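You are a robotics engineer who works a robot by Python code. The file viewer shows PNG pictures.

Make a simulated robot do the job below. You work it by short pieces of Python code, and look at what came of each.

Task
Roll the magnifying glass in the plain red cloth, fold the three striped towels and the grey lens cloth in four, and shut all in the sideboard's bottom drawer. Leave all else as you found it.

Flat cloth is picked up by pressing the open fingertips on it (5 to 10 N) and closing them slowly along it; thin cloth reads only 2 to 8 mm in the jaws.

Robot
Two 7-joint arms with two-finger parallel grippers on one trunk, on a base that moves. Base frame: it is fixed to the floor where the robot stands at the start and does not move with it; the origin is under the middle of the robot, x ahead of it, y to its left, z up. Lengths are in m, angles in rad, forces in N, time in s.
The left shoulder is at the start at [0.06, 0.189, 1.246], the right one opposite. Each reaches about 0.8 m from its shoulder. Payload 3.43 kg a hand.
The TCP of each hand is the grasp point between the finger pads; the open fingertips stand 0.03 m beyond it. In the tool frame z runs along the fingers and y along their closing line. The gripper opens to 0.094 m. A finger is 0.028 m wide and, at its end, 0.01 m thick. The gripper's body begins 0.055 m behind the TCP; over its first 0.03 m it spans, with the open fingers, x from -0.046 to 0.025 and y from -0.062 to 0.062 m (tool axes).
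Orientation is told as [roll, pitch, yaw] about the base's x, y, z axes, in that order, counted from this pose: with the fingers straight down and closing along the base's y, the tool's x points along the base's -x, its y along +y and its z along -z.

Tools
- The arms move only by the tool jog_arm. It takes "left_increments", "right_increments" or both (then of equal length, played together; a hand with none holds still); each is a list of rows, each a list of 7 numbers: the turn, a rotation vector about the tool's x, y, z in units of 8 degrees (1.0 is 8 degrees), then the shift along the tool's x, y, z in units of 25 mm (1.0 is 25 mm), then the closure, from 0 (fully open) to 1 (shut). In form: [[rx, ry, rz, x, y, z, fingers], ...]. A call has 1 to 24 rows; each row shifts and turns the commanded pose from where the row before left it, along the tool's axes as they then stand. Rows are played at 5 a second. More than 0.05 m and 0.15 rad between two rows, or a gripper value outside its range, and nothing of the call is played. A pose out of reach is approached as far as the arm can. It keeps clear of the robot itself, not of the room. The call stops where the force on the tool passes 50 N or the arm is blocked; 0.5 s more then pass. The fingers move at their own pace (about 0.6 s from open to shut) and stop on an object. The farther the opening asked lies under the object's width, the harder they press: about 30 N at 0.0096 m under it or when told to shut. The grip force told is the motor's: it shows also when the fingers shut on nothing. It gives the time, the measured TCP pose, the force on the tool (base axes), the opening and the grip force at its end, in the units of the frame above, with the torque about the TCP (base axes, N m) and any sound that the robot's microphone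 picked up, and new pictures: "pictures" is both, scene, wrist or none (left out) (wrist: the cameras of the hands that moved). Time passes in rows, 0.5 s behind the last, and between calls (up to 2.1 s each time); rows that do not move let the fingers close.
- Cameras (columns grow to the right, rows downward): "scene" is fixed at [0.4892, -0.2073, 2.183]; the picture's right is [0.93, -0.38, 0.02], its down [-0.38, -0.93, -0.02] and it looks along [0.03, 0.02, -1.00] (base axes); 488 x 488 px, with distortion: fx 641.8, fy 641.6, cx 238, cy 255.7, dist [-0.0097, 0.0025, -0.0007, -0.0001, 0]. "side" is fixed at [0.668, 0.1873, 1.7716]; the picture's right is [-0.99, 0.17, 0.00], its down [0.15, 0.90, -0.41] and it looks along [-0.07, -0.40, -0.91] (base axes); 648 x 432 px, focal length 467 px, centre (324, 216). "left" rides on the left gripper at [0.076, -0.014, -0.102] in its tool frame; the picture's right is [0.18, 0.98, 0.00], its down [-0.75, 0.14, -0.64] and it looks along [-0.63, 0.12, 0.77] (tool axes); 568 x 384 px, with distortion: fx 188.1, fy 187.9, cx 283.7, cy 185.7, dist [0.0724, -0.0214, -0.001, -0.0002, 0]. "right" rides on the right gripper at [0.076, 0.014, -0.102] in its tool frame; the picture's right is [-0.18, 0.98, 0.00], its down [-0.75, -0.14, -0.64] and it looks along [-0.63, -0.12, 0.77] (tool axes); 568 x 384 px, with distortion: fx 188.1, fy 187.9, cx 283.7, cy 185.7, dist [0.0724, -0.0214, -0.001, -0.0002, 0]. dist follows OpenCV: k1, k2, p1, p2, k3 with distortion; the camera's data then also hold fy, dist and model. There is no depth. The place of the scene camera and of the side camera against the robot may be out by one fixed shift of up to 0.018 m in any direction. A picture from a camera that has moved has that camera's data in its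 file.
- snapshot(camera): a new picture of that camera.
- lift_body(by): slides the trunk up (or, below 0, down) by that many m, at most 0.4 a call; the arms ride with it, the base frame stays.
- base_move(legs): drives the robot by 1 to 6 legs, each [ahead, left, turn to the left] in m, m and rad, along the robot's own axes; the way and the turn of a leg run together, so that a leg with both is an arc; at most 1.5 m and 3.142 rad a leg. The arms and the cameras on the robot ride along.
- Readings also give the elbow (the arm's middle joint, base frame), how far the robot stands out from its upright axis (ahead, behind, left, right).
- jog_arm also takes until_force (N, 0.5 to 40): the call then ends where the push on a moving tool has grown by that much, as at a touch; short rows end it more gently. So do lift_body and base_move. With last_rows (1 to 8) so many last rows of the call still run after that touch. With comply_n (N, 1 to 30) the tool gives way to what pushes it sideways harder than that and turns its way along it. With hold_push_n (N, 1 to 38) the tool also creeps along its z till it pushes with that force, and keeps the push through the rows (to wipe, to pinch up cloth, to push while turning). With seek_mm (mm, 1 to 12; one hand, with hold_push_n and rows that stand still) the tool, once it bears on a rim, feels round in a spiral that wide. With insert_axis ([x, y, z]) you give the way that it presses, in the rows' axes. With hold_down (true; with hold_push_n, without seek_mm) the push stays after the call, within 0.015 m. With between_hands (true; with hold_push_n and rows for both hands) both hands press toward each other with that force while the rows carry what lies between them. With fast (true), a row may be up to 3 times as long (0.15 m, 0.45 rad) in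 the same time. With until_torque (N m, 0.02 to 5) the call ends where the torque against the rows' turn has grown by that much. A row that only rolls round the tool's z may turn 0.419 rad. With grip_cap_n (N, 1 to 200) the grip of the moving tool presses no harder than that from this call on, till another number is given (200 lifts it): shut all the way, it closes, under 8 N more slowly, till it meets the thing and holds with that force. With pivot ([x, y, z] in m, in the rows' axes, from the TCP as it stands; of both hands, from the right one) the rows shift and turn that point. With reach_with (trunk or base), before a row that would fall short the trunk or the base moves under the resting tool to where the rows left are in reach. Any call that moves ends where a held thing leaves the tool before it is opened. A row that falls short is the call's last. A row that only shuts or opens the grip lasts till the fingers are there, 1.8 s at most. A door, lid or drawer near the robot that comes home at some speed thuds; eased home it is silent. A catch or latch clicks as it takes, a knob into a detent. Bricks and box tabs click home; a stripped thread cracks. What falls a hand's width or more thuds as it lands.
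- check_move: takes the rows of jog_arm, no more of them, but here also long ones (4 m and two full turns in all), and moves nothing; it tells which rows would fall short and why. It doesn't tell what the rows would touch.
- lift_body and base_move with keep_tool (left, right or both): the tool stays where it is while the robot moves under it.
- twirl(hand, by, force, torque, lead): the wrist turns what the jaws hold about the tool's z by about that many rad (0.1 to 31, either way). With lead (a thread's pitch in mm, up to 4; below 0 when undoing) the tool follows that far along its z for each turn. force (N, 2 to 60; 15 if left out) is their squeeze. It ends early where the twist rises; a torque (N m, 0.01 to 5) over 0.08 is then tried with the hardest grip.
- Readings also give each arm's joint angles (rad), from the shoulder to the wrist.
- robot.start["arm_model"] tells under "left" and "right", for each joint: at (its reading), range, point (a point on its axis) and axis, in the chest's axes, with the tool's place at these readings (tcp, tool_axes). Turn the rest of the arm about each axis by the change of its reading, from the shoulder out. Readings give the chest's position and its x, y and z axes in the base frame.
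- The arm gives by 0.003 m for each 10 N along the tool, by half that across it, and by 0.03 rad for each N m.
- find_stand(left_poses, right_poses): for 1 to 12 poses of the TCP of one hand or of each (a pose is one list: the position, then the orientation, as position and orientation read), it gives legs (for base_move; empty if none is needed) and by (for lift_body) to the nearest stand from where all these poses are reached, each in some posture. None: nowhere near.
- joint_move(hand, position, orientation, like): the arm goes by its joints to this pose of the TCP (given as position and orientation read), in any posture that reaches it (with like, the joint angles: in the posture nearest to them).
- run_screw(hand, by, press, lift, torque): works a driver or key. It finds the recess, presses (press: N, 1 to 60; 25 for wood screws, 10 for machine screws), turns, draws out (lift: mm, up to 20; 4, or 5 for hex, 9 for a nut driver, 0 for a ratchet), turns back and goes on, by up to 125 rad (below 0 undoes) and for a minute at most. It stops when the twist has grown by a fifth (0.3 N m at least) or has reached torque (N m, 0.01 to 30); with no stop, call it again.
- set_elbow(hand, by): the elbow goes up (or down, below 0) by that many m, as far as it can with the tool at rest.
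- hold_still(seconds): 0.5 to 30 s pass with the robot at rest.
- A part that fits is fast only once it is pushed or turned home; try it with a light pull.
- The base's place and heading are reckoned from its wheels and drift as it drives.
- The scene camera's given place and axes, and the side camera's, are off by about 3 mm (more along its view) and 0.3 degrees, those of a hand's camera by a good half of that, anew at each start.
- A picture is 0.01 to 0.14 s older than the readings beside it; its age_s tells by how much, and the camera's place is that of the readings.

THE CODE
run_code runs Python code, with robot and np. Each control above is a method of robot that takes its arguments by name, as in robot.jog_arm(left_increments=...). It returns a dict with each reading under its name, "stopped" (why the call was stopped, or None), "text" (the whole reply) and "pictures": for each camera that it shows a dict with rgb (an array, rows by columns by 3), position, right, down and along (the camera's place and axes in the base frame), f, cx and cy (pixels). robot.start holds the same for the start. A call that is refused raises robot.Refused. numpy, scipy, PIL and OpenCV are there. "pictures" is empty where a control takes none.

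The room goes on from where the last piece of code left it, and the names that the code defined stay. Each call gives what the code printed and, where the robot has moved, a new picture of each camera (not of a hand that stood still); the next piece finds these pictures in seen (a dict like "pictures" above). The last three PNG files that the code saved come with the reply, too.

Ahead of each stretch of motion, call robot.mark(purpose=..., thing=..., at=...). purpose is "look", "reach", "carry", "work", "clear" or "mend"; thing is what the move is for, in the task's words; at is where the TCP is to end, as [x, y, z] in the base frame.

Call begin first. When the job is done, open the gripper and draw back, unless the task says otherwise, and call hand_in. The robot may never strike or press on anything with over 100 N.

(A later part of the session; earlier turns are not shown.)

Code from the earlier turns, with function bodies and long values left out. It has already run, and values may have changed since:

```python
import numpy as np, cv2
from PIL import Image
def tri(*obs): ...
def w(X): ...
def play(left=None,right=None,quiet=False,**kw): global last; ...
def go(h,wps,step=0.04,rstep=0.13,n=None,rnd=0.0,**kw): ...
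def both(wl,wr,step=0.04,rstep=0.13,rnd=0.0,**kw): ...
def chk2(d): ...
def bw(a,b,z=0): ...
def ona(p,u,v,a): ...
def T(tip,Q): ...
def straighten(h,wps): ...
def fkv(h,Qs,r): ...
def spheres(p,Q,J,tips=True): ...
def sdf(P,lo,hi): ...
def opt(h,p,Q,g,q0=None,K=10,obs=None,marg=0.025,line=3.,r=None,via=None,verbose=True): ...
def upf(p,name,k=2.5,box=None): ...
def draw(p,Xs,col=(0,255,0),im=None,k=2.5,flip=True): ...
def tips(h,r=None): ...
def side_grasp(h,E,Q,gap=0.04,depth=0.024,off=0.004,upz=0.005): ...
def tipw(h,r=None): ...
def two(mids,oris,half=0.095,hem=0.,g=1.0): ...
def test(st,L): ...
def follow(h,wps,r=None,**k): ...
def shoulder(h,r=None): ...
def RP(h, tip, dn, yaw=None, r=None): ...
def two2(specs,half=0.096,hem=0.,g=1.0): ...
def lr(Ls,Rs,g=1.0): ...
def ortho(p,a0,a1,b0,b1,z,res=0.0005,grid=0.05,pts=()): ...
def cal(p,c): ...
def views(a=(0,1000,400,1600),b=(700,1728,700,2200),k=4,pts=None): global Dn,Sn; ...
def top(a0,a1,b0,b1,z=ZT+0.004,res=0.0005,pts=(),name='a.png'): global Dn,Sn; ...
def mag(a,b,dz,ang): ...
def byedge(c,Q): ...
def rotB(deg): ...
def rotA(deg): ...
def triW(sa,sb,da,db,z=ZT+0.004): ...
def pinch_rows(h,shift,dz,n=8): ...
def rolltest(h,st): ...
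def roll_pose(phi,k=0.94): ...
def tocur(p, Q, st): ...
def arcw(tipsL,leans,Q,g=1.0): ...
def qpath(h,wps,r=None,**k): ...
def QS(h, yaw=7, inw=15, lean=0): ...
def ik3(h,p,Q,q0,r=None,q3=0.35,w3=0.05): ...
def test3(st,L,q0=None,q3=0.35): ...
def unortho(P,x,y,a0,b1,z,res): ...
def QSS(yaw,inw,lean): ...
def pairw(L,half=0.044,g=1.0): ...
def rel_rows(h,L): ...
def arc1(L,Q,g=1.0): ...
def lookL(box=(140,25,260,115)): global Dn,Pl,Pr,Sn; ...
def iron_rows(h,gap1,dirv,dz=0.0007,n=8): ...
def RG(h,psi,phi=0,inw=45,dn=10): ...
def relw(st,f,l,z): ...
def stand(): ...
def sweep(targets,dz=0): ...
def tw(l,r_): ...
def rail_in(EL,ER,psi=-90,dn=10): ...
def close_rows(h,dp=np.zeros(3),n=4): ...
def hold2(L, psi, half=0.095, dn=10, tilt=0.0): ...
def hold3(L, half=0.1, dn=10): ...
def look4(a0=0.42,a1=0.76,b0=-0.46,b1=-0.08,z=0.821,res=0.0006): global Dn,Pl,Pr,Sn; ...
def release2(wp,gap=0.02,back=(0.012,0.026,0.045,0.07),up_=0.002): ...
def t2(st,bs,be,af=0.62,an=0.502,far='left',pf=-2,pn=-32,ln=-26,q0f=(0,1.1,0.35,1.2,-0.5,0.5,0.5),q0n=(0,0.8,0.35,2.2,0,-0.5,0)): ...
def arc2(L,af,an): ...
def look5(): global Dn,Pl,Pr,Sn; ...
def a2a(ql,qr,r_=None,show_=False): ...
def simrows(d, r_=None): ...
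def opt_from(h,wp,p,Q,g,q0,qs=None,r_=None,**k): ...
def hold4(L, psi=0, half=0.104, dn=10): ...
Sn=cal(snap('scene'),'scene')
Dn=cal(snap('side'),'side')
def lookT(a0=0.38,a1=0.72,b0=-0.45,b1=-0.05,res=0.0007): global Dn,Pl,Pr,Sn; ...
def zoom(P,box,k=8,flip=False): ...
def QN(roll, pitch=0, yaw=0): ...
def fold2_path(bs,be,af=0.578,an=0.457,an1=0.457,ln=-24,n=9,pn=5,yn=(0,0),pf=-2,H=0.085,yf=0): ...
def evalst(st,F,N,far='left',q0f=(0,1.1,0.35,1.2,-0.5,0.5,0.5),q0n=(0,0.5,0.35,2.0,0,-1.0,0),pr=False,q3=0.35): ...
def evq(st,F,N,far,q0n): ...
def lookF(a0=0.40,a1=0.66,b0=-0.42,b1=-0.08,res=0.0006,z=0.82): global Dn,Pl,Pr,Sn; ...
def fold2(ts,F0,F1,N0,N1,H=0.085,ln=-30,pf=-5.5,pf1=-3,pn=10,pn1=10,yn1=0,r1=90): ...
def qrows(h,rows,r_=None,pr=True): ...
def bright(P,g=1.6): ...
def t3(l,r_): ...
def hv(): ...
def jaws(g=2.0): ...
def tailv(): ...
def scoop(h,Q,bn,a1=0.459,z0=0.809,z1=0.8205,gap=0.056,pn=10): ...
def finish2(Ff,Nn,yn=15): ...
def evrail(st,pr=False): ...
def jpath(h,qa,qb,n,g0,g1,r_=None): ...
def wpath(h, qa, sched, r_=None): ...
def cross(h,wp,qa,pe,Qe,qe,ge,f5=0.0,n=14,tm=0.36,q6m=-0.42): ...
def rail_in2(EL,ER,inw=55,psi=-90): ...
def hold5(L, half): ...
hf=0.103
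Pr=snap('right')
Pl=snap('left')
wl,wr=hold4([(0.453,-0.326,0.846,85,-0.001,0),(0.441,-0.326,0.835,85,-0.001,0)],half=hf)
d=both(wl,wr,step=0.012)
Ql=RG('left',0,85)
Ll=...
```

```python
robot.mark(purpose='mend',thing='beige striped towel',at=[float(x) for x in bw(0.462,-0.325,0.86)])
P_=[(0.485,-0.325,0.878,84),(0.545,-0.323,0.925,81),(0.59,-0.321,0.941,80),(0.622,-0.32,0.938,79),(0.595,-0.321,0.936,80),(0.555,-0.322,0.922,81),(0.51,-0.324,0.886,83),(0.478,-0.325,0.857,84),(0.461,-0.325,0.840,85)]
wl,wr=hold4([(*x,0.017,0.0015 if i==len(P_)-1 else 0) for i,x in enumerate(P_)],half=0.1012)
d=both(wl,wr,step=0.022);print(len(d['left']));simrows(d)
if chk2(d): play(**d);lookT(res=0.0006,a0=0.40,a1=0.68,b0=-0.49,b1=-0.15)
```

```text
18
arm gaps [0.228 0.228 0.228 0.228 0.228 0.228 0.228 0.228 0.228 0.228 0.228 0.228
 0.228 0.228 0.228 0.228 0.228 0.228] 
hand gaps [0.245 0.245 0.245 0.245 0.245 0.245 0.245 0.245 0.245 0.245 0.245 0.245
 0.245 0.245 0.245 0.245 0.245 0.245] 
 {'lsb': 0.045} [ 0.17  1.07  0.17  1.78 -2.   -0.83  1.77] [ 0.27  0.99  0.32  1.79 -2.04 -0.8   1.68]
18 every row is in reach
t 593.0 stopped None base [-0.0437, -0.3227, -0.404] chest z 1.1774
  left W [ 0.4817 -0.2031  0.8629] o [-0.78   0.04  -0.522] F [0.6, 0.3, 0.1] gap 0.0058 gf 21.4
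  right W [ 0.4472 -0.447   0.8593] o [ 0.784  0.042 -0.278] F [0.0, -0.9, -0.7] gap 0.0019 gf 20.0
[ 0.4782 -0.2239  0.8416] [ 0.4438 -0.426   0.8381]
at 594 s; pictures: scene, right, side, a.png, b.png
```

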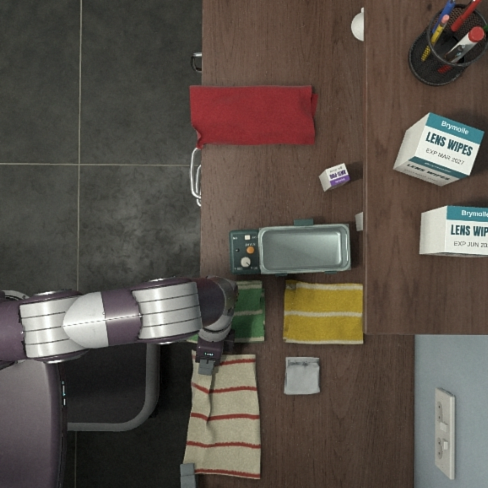

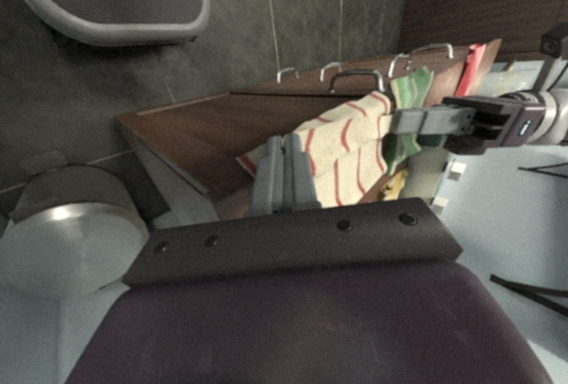

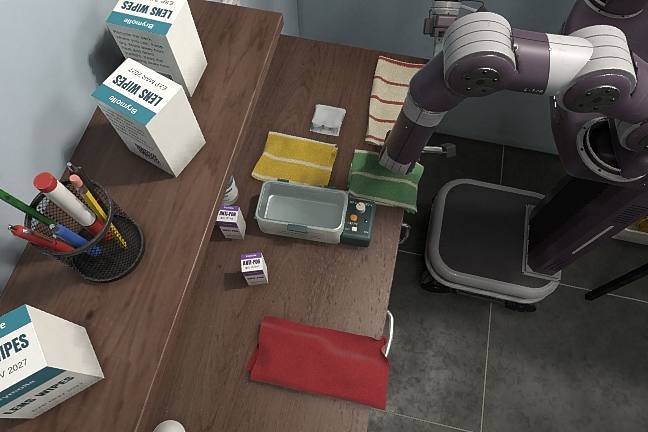

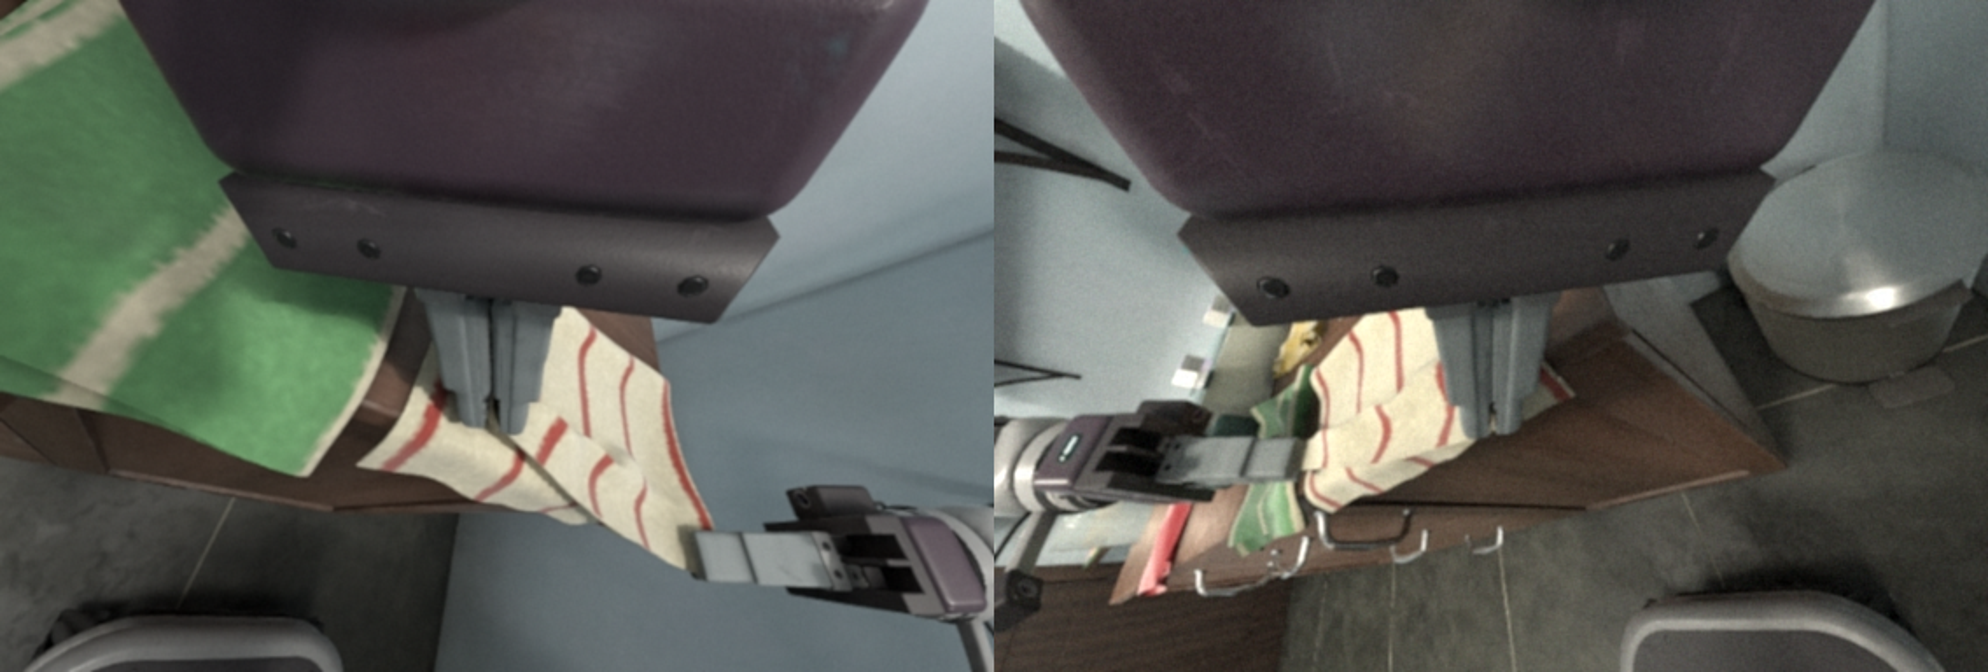

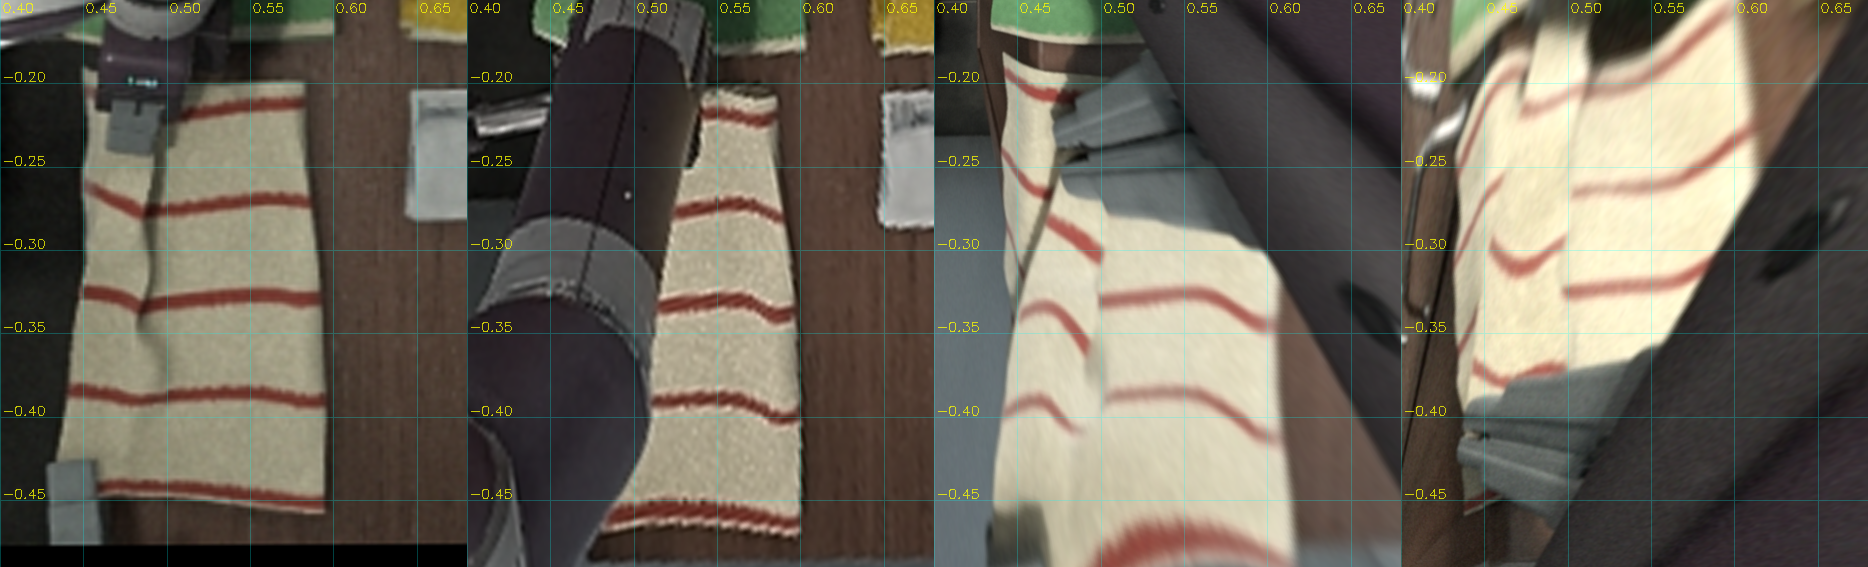

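```python
P_=[(0.485,-0.325,0.878,84,0.017,0),(0.545,-0.323,0.922,81,0.015,0),(0.59,-0.321,0.937,80,0.012,-0.003),(0.645,-0.32,0.927,79,0.01,-0.008),(0.64,-0.32,0.921,79,0.008,-0.012),(0.60,-0.321,0.926,80,0.008,-0.013),(0.555,-0.322,0.913,81,0.011,-0.011),(0.51,-0.324,0.884,83,0.015,-0.006),(0.478,-0.325,0.857,84,0.017,-0.001),(0.460,-0.325,0.840,85,0.017,0.0015)]
wl,wr=hold4(P_,half=0.1012)
d=both(wl,wr,step=0.022);print(len(d['left']));simrows(d)
if chk2(d): play(**d);lookT(res=0.0006,a0=0.40,a1=0.68,b0=-0.49,b1=-0.15)
```

```text
21
arm gaps [0.228 0.228 0.228 0.228 0.228 0.228 0.228 0.228 0.228 0.228 0.228 0.228
 0.228 0.228 0.228 0.228 0.228 0.228 0.228 0.228 0.228] 
hand gaps [0.245 0.245 0.245 0.244 0.244 0.244 0.244 0.244 0.244 0.244 0.245 0.246
 0.246 0.246 0.246 0.246 0.246 0.245 0.245 0.245 0.245] 
 {'lsb': 0.045} [ 0.17  1.05  0.21  1.76 -2.   -0.83  1.77] [ 0.27  0.97  0.34  1.78 -2.04 -0.8   1.68]
21 every row is in reach
t 598.9 stopped None base [-0.0438, -0.3227, -0.404] chest z 1.1806
  left W [ 0.4801 -0.2035  0.8623] o [-0.784  0.039 -0.52 ] F [0.7, 0.5, 0.0] gap 0.0058 gf 20.9
  right W [ 0.4461 -0.4476  0.8593] o [ 0.784  0.029 -0.276] F [0.1, -0.9, -0.6] gap 0.0019 gf 19.5
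[ 0.4767 -0.2244  0.8411] [ 0.4429 -0.4266  0.8381]
at 599 s; pictures: scene, side, a.png, b.png
```

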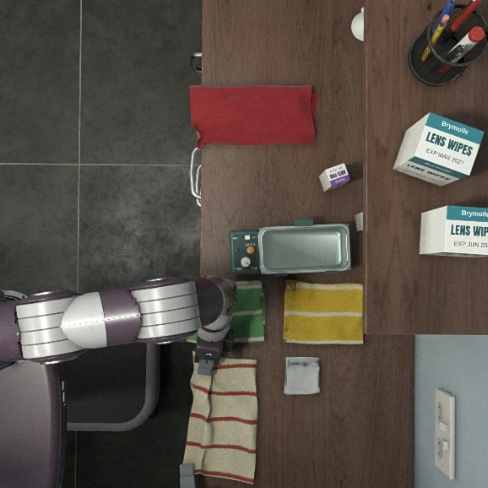

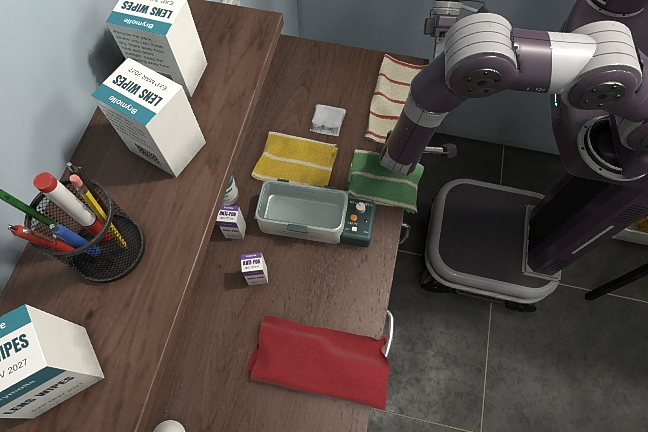

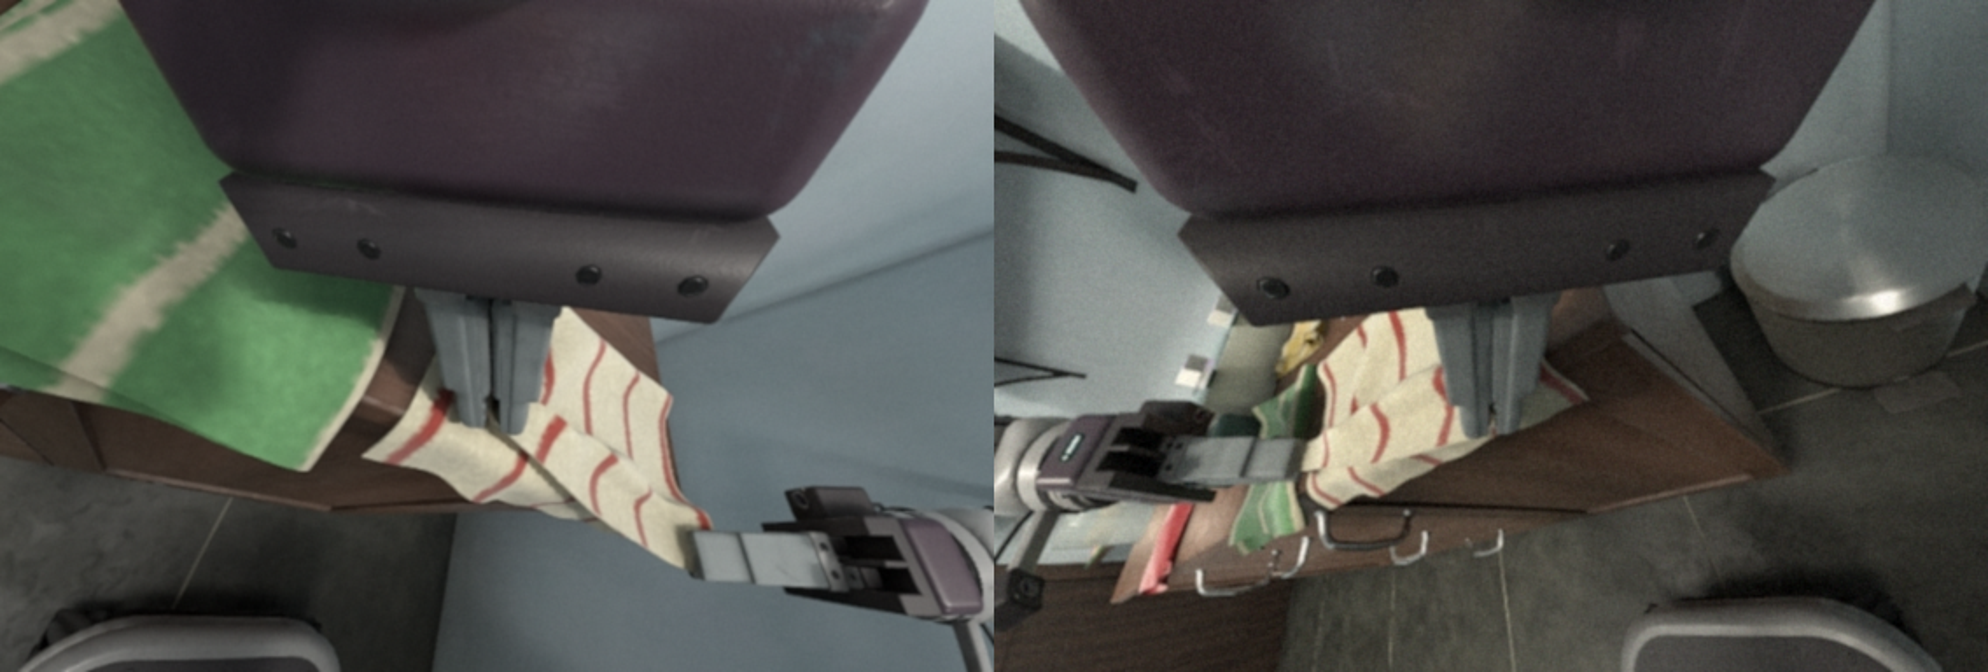

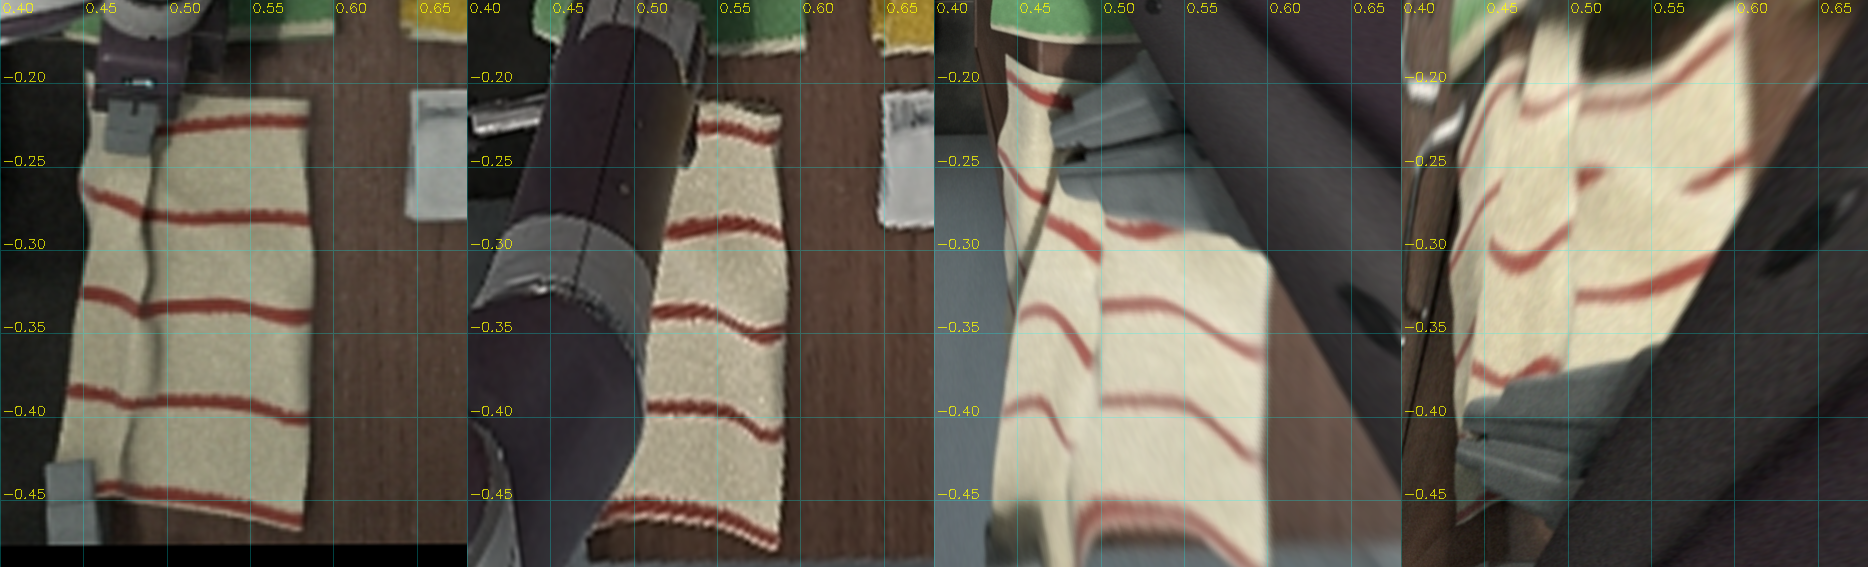

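```python
Image.fromarray(np.vstack([zoom(bright(Pl,1.3),(160,50,380,170),k=6),zoom(bright(Pr,1.3),(200,70,420,190),k=6)])).save('a.png')
Image.fromarray(np.hstack([zoom(bright(Sn,1.3),(170,335,280,488),k=7),zoom(bright(Dn,1.3),(340,30,450,183),k=7)])).save('b.png')
```

```text
at 599 s; pictures: a.png, b.png
```

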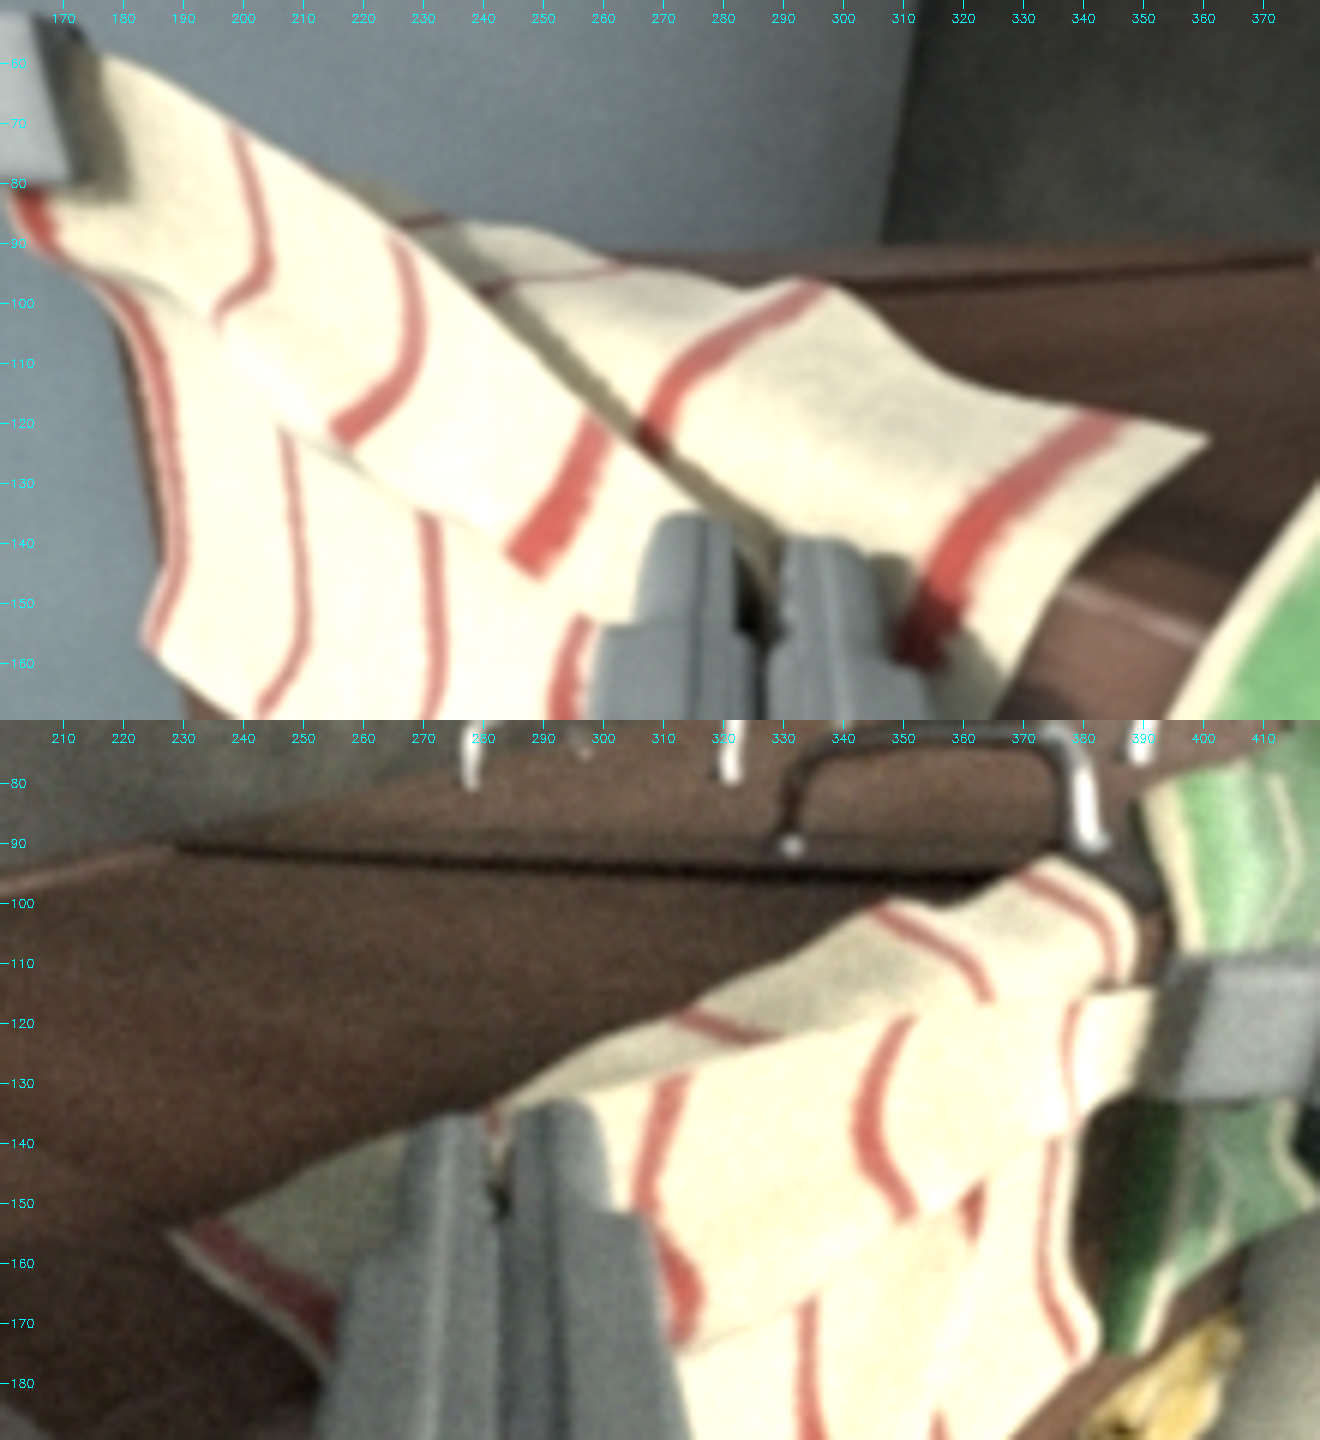

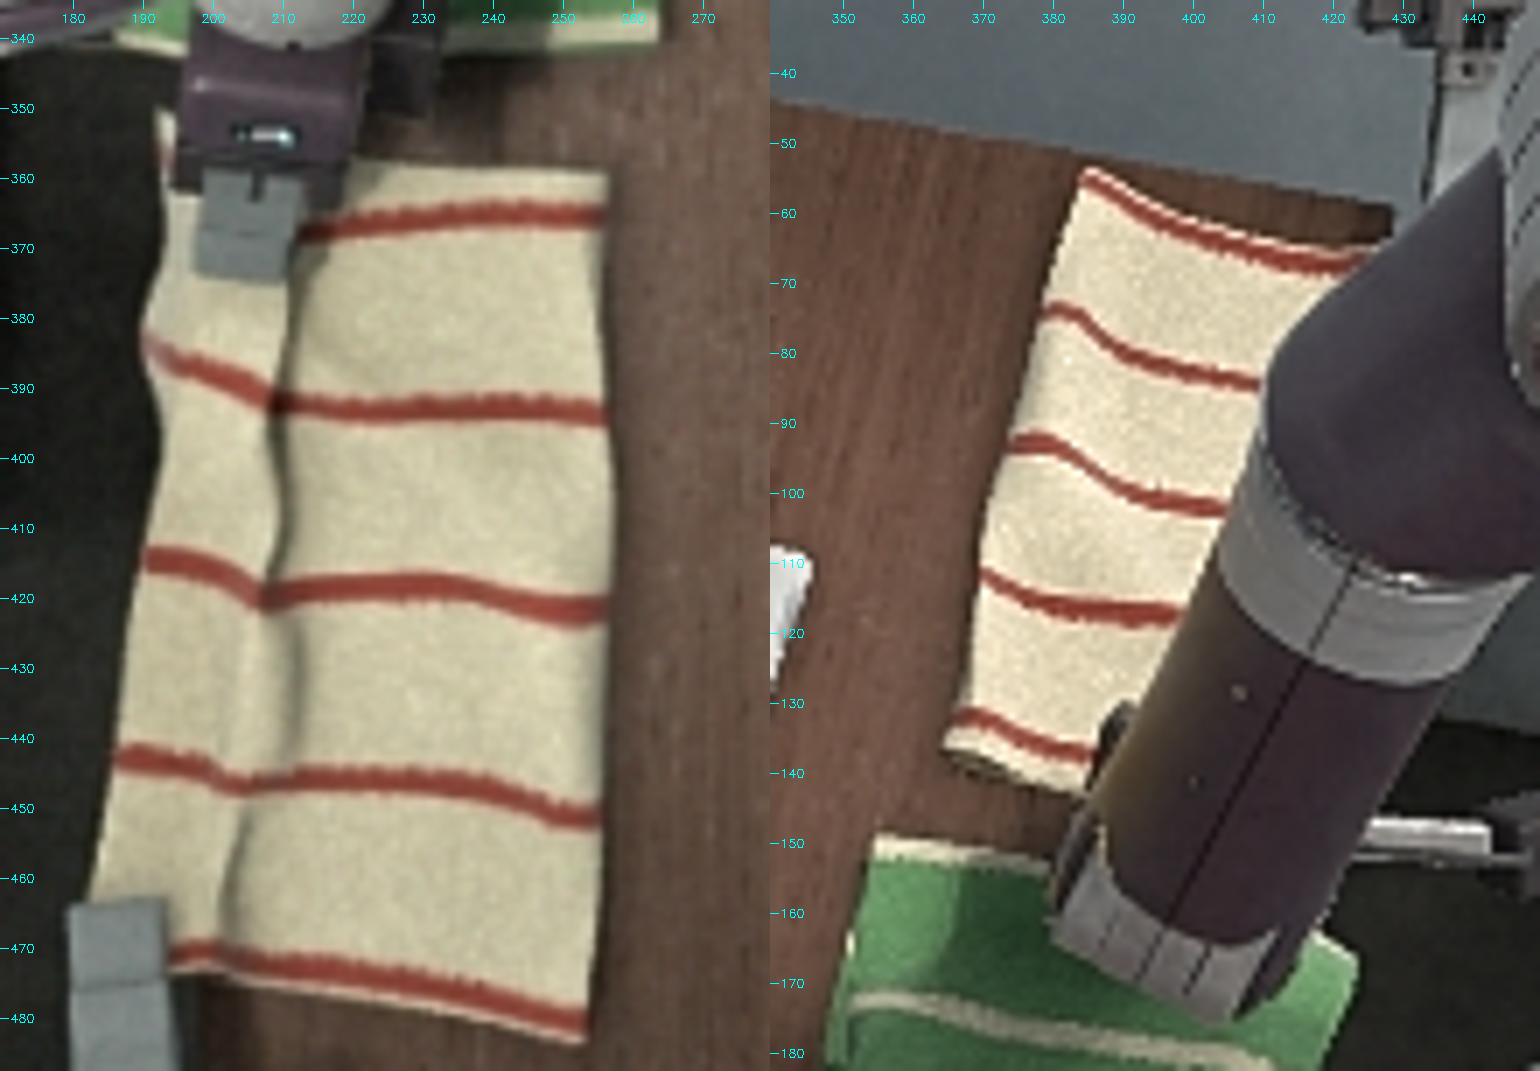

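```python
t3((361,122),(374.5,92.5));t3((344,118.5),(370.5,95));t3((295,96),(345,100.5));t3((262,93.5),(313,118.5));t3((234,85.5),(281,134))
for a in(0.455,0.45,0.445):print(w(ona(Pr,227,154.5,a)))
print('crease')
for s_,d_ in(((256,365),(366.5,131)),((256,393.5),(369.5,112)),((256.5,421.5),(374,93)),((255,451),(379,74.5)),((253.5,481),(384.5,55))):
    X,e=tri((Sn,*s_),(Dn,*d_));print(w(X).round(3),e)
```

```text
[ 0.4457 -0.1904  0.7976] [0.0014, 0.0014]
[ 0.4465 -0.2042  0.7983] [0.0015, 0.0015]
[ 0.4413 -0.2637  0.7915] [0.0014, 0.0014]
[ 0.4501 -0.3221  0.7826] [0.0012, 0.0012]
[ 0.4516 -0.3793  0.7824] [0.001, 0.001]
[ 0.455  -0.4421  0.766 ]
[ 0.45   -0.4472  0.7778]
[ 0.445  -0.4522  0.7897]
crease
[ 0.584 -0.218  0.843] [0.0004, 0.0004]
[ 0.587 -0.278  0.836] [0.0018, 0.0018]
[ 0.587 -0.336  0.836] [0.001, 0.001]
[ 0.585 -0.397  0.833] [0.0016, 0.0016]
[ 0.583 -0.457  0.838] [0.0017, 0.0017]
at 599 s; pictures: none, as the robot has not moved
```

```python
robot.mark(purpose='mend',thing='beige striped towel',at=[float(x) for x in bw(0.70,-0.318,0.907)])
P_=[(0.485,-0.324,0.878,84,0.014,0),(0.545,-0.322,0.922,81,0.008,0),(0.60,-0.32,0.938,80,0.002,0),(0.655,-0.318,0.924,80,0,0),(0.685,-0.317,0.902,80,0,0),(0.699,-0.317,0.886,80,0,0)]
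wl,wr=hold4(P_,half=0.102)
d=both(wl,wr,step=0.02);print(len(d['left']));simrows(d)
if chk2(d): play(**d);lookT(res=0.0007,a0=0.40,a1=0.74,b0=-0.49,b1=-0.15);tailv()
```

```text
16
arm gaps [0.228 0.228 0.228 0.228 0.228 0.228 0.228 0.228 0.228 0.228 0.228 0.228
 0.228 0.228 0.228 0.228] 
hand gaps [0.246 0.246 0.246 0.246 0.245 0.245 0.245 0.245 0.245 0.245 0.245 0.245
 0.245 0.245 0.244 0.244] 
 {} [ 0.12  1.61 -0.17  0.66 -2.36 -1.32  2.56] [ 0.14  1.66 -0.2   0.6  -2.37 -1.37  2.57]
16 every row is in reach
t 603.8 stopped None base [-0.0438, -0.3227, -0.404] chest z 1.1804
  left W [ 0.7021 -0.1945  0.9082] o [-0.77  -0.051 -0.526] F [0.8, 0.4, 0.0] gap 0.0058 gf 21.0
  right W [ 0.7011 -0.4398  0.9064] o [ 0.768 -0.042 -0.273] F [-0.2, -0.7, -0.6] gap 0.0019 gf 19.6
[ 0.7005 -0.2154  0.8867] [ 0.6994 -0.419   0.8848]
code41:14: RuntimeWarning: overflow encountered in cast
  im=cv2.remap(p['rgb'],u.reshape(Aa.shape).astype(np.float32),v.reshape(Aa.shape).astype(np.float32),cv2.INTER_CUBIC)
at 606 s; pictures: scene, right, left, side, a.png, b.png, c.png
```

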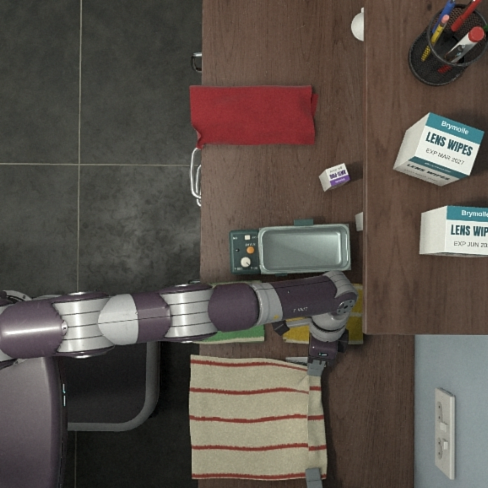

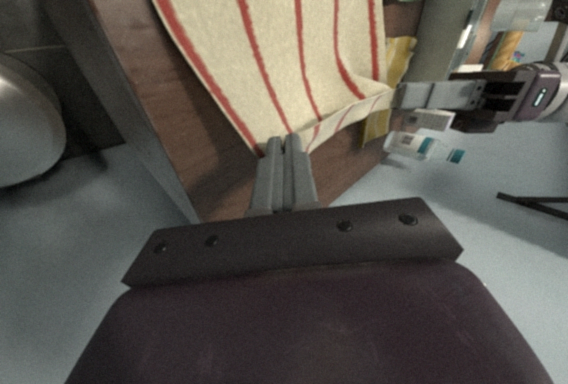

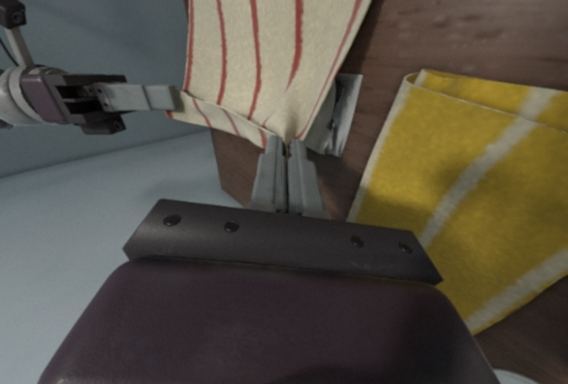

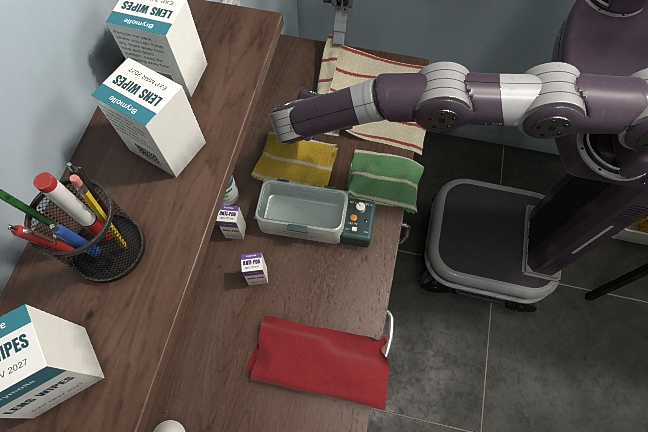

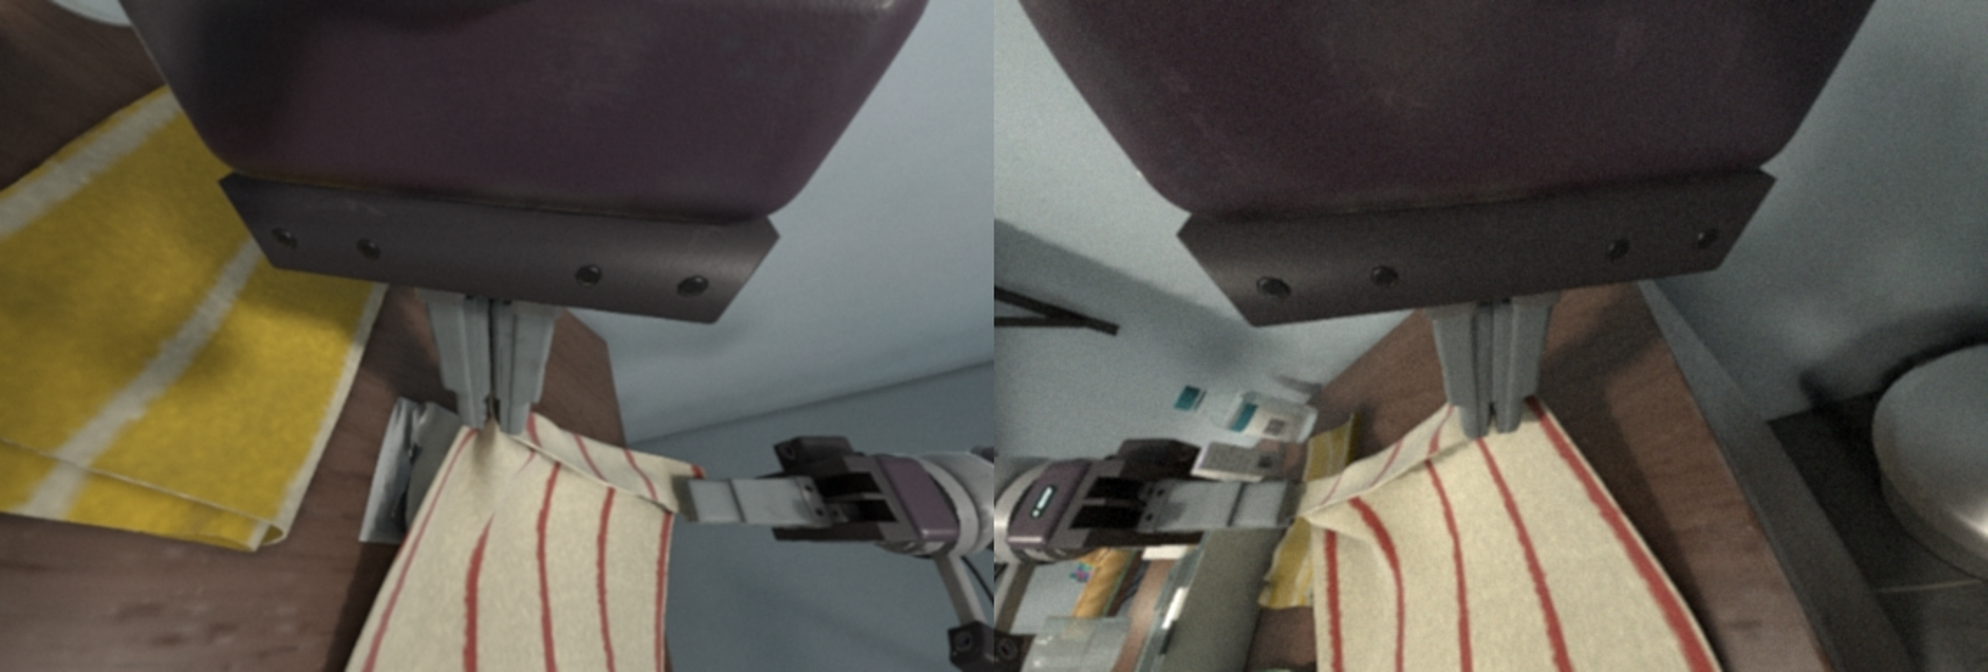

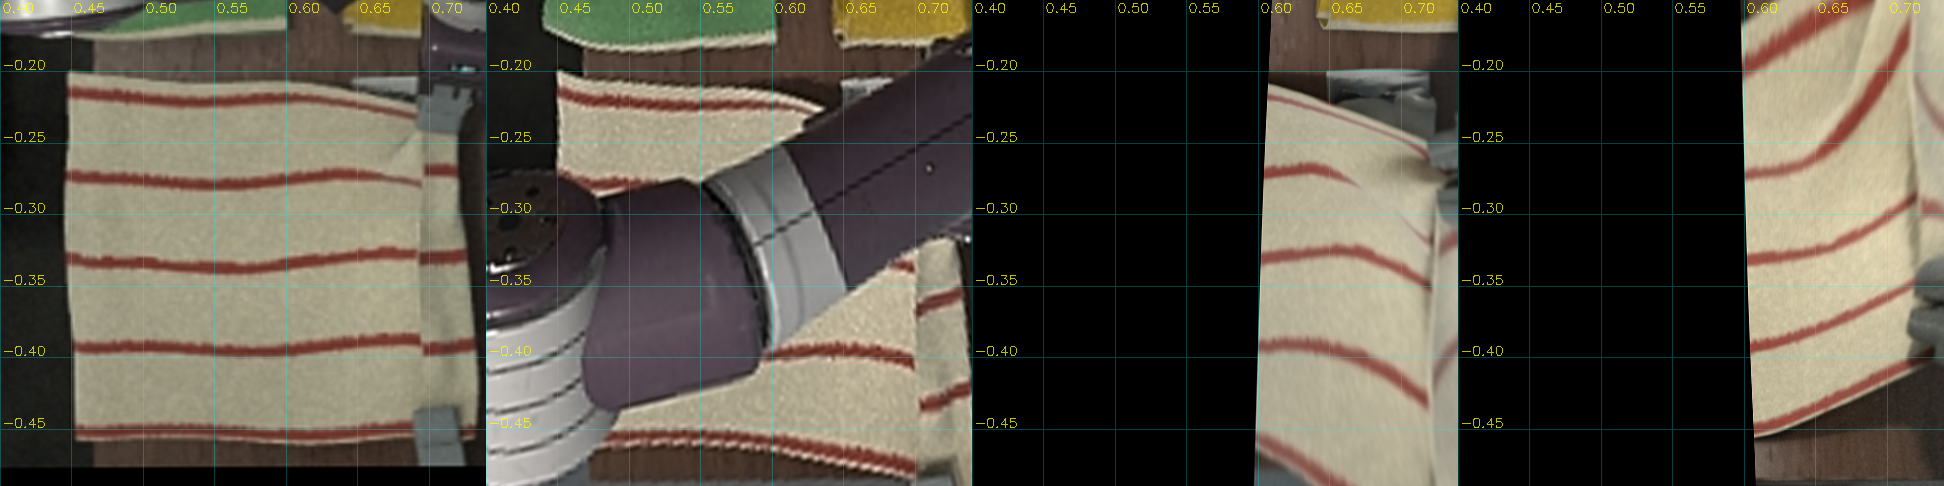

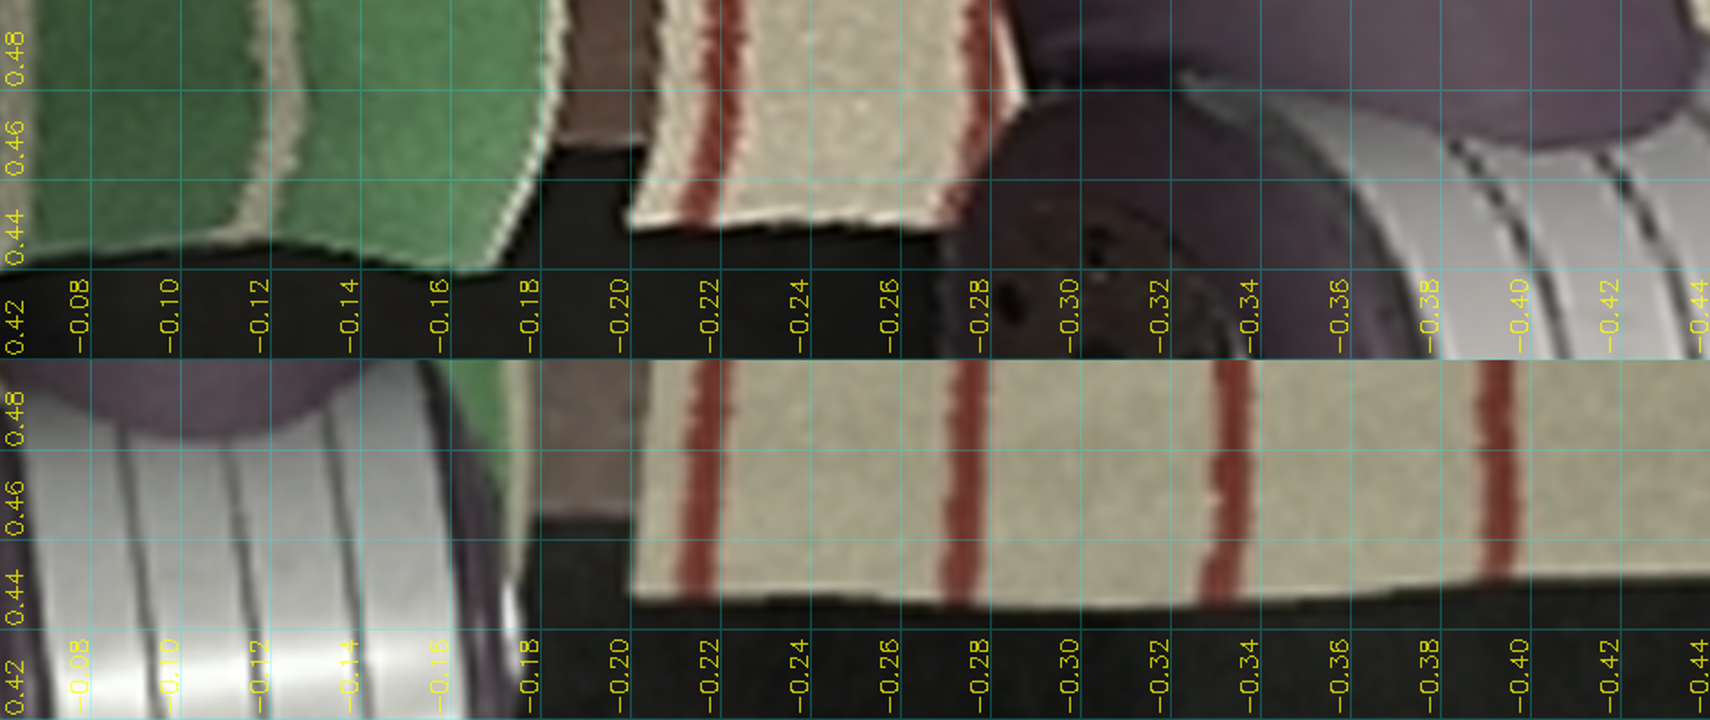

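```python
robot.mark(purpose='work',thing='beige striped towel',at=[float(x) for x in bw(0.485,-0.331,0.872)])
Lp=[(0.682,0.897),(0.648,0.918),(0.61,0.925),(0.572,0.918),(0.54,0.897),(0.515,0.87),(0.50,0.853)]
Rp=[(0.682,0.899),(0.647,0.923),(0.607,0.932),(0.563,0.925),(0.522,0.899),(0.488,0.869),(0.468,0.851)]
bs_=np.linspace(-0.319,-0.331,7);ph=np.linspace(81,86,7)
P_=[((l[0]+r_[0])/2,b_,(l[1]+r_[1])/2,p_,(l[0]-r_[0])/2,(l[1]-r_[1])/2) for l,r_,b_,p_ in zip(Lp,Rp,bs_,ph)]
wl,wr=hold4(P_,half=0.1015)
d=both(wl,wr,step=0.02);print(len(d['left']));simrows(d)
if chk2(d): play(**d);lookT(res=0.0006,a0=0.40,a1=0.68,b0=-0.49,b1=-0.15)
```

```text
14
arm gaps [0.228 0.228 0.228 0.228 0.228 0.228 0.228 0.228 0.228 0.228 0.228 0.228
 0.228 0.228] 
hand gaps [0.244 0.244 0.244 0.244 0.244 0.244 0.244 0.244 0.244 0.244 0.244 0.245
 0.245 0.245] 
 {} [ 0.14  1.01  0.27  1.64 -2.07 -0.87  1.92] [ 0.27  1.    0.27  1.73 -2.13 -0.85  1.81]
14 every row is in reach
t 611.6 stopped None base [-0.0438, -0.3227, -0.404] chest z 1.1801
  left W [ 0.5025 -0.2097  0.8745] o [-0.785  0.053 -0.519] F [0.7, 0.5, -0.1] gap 0.0058 gf 20.3
  right W [ 0.4724 -0.4531  0.8712] o [ 0.782  0.049 -0.28 ] F [0.0, -0.8, -0.7] gap 0.0019 gf 19.6
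[ 0.4988 -0.2307  0.8533] [ 0.4689 -0.4322  0.8499]
at 612 s; pictures: scene, right, left, side, a.png, b.png
```

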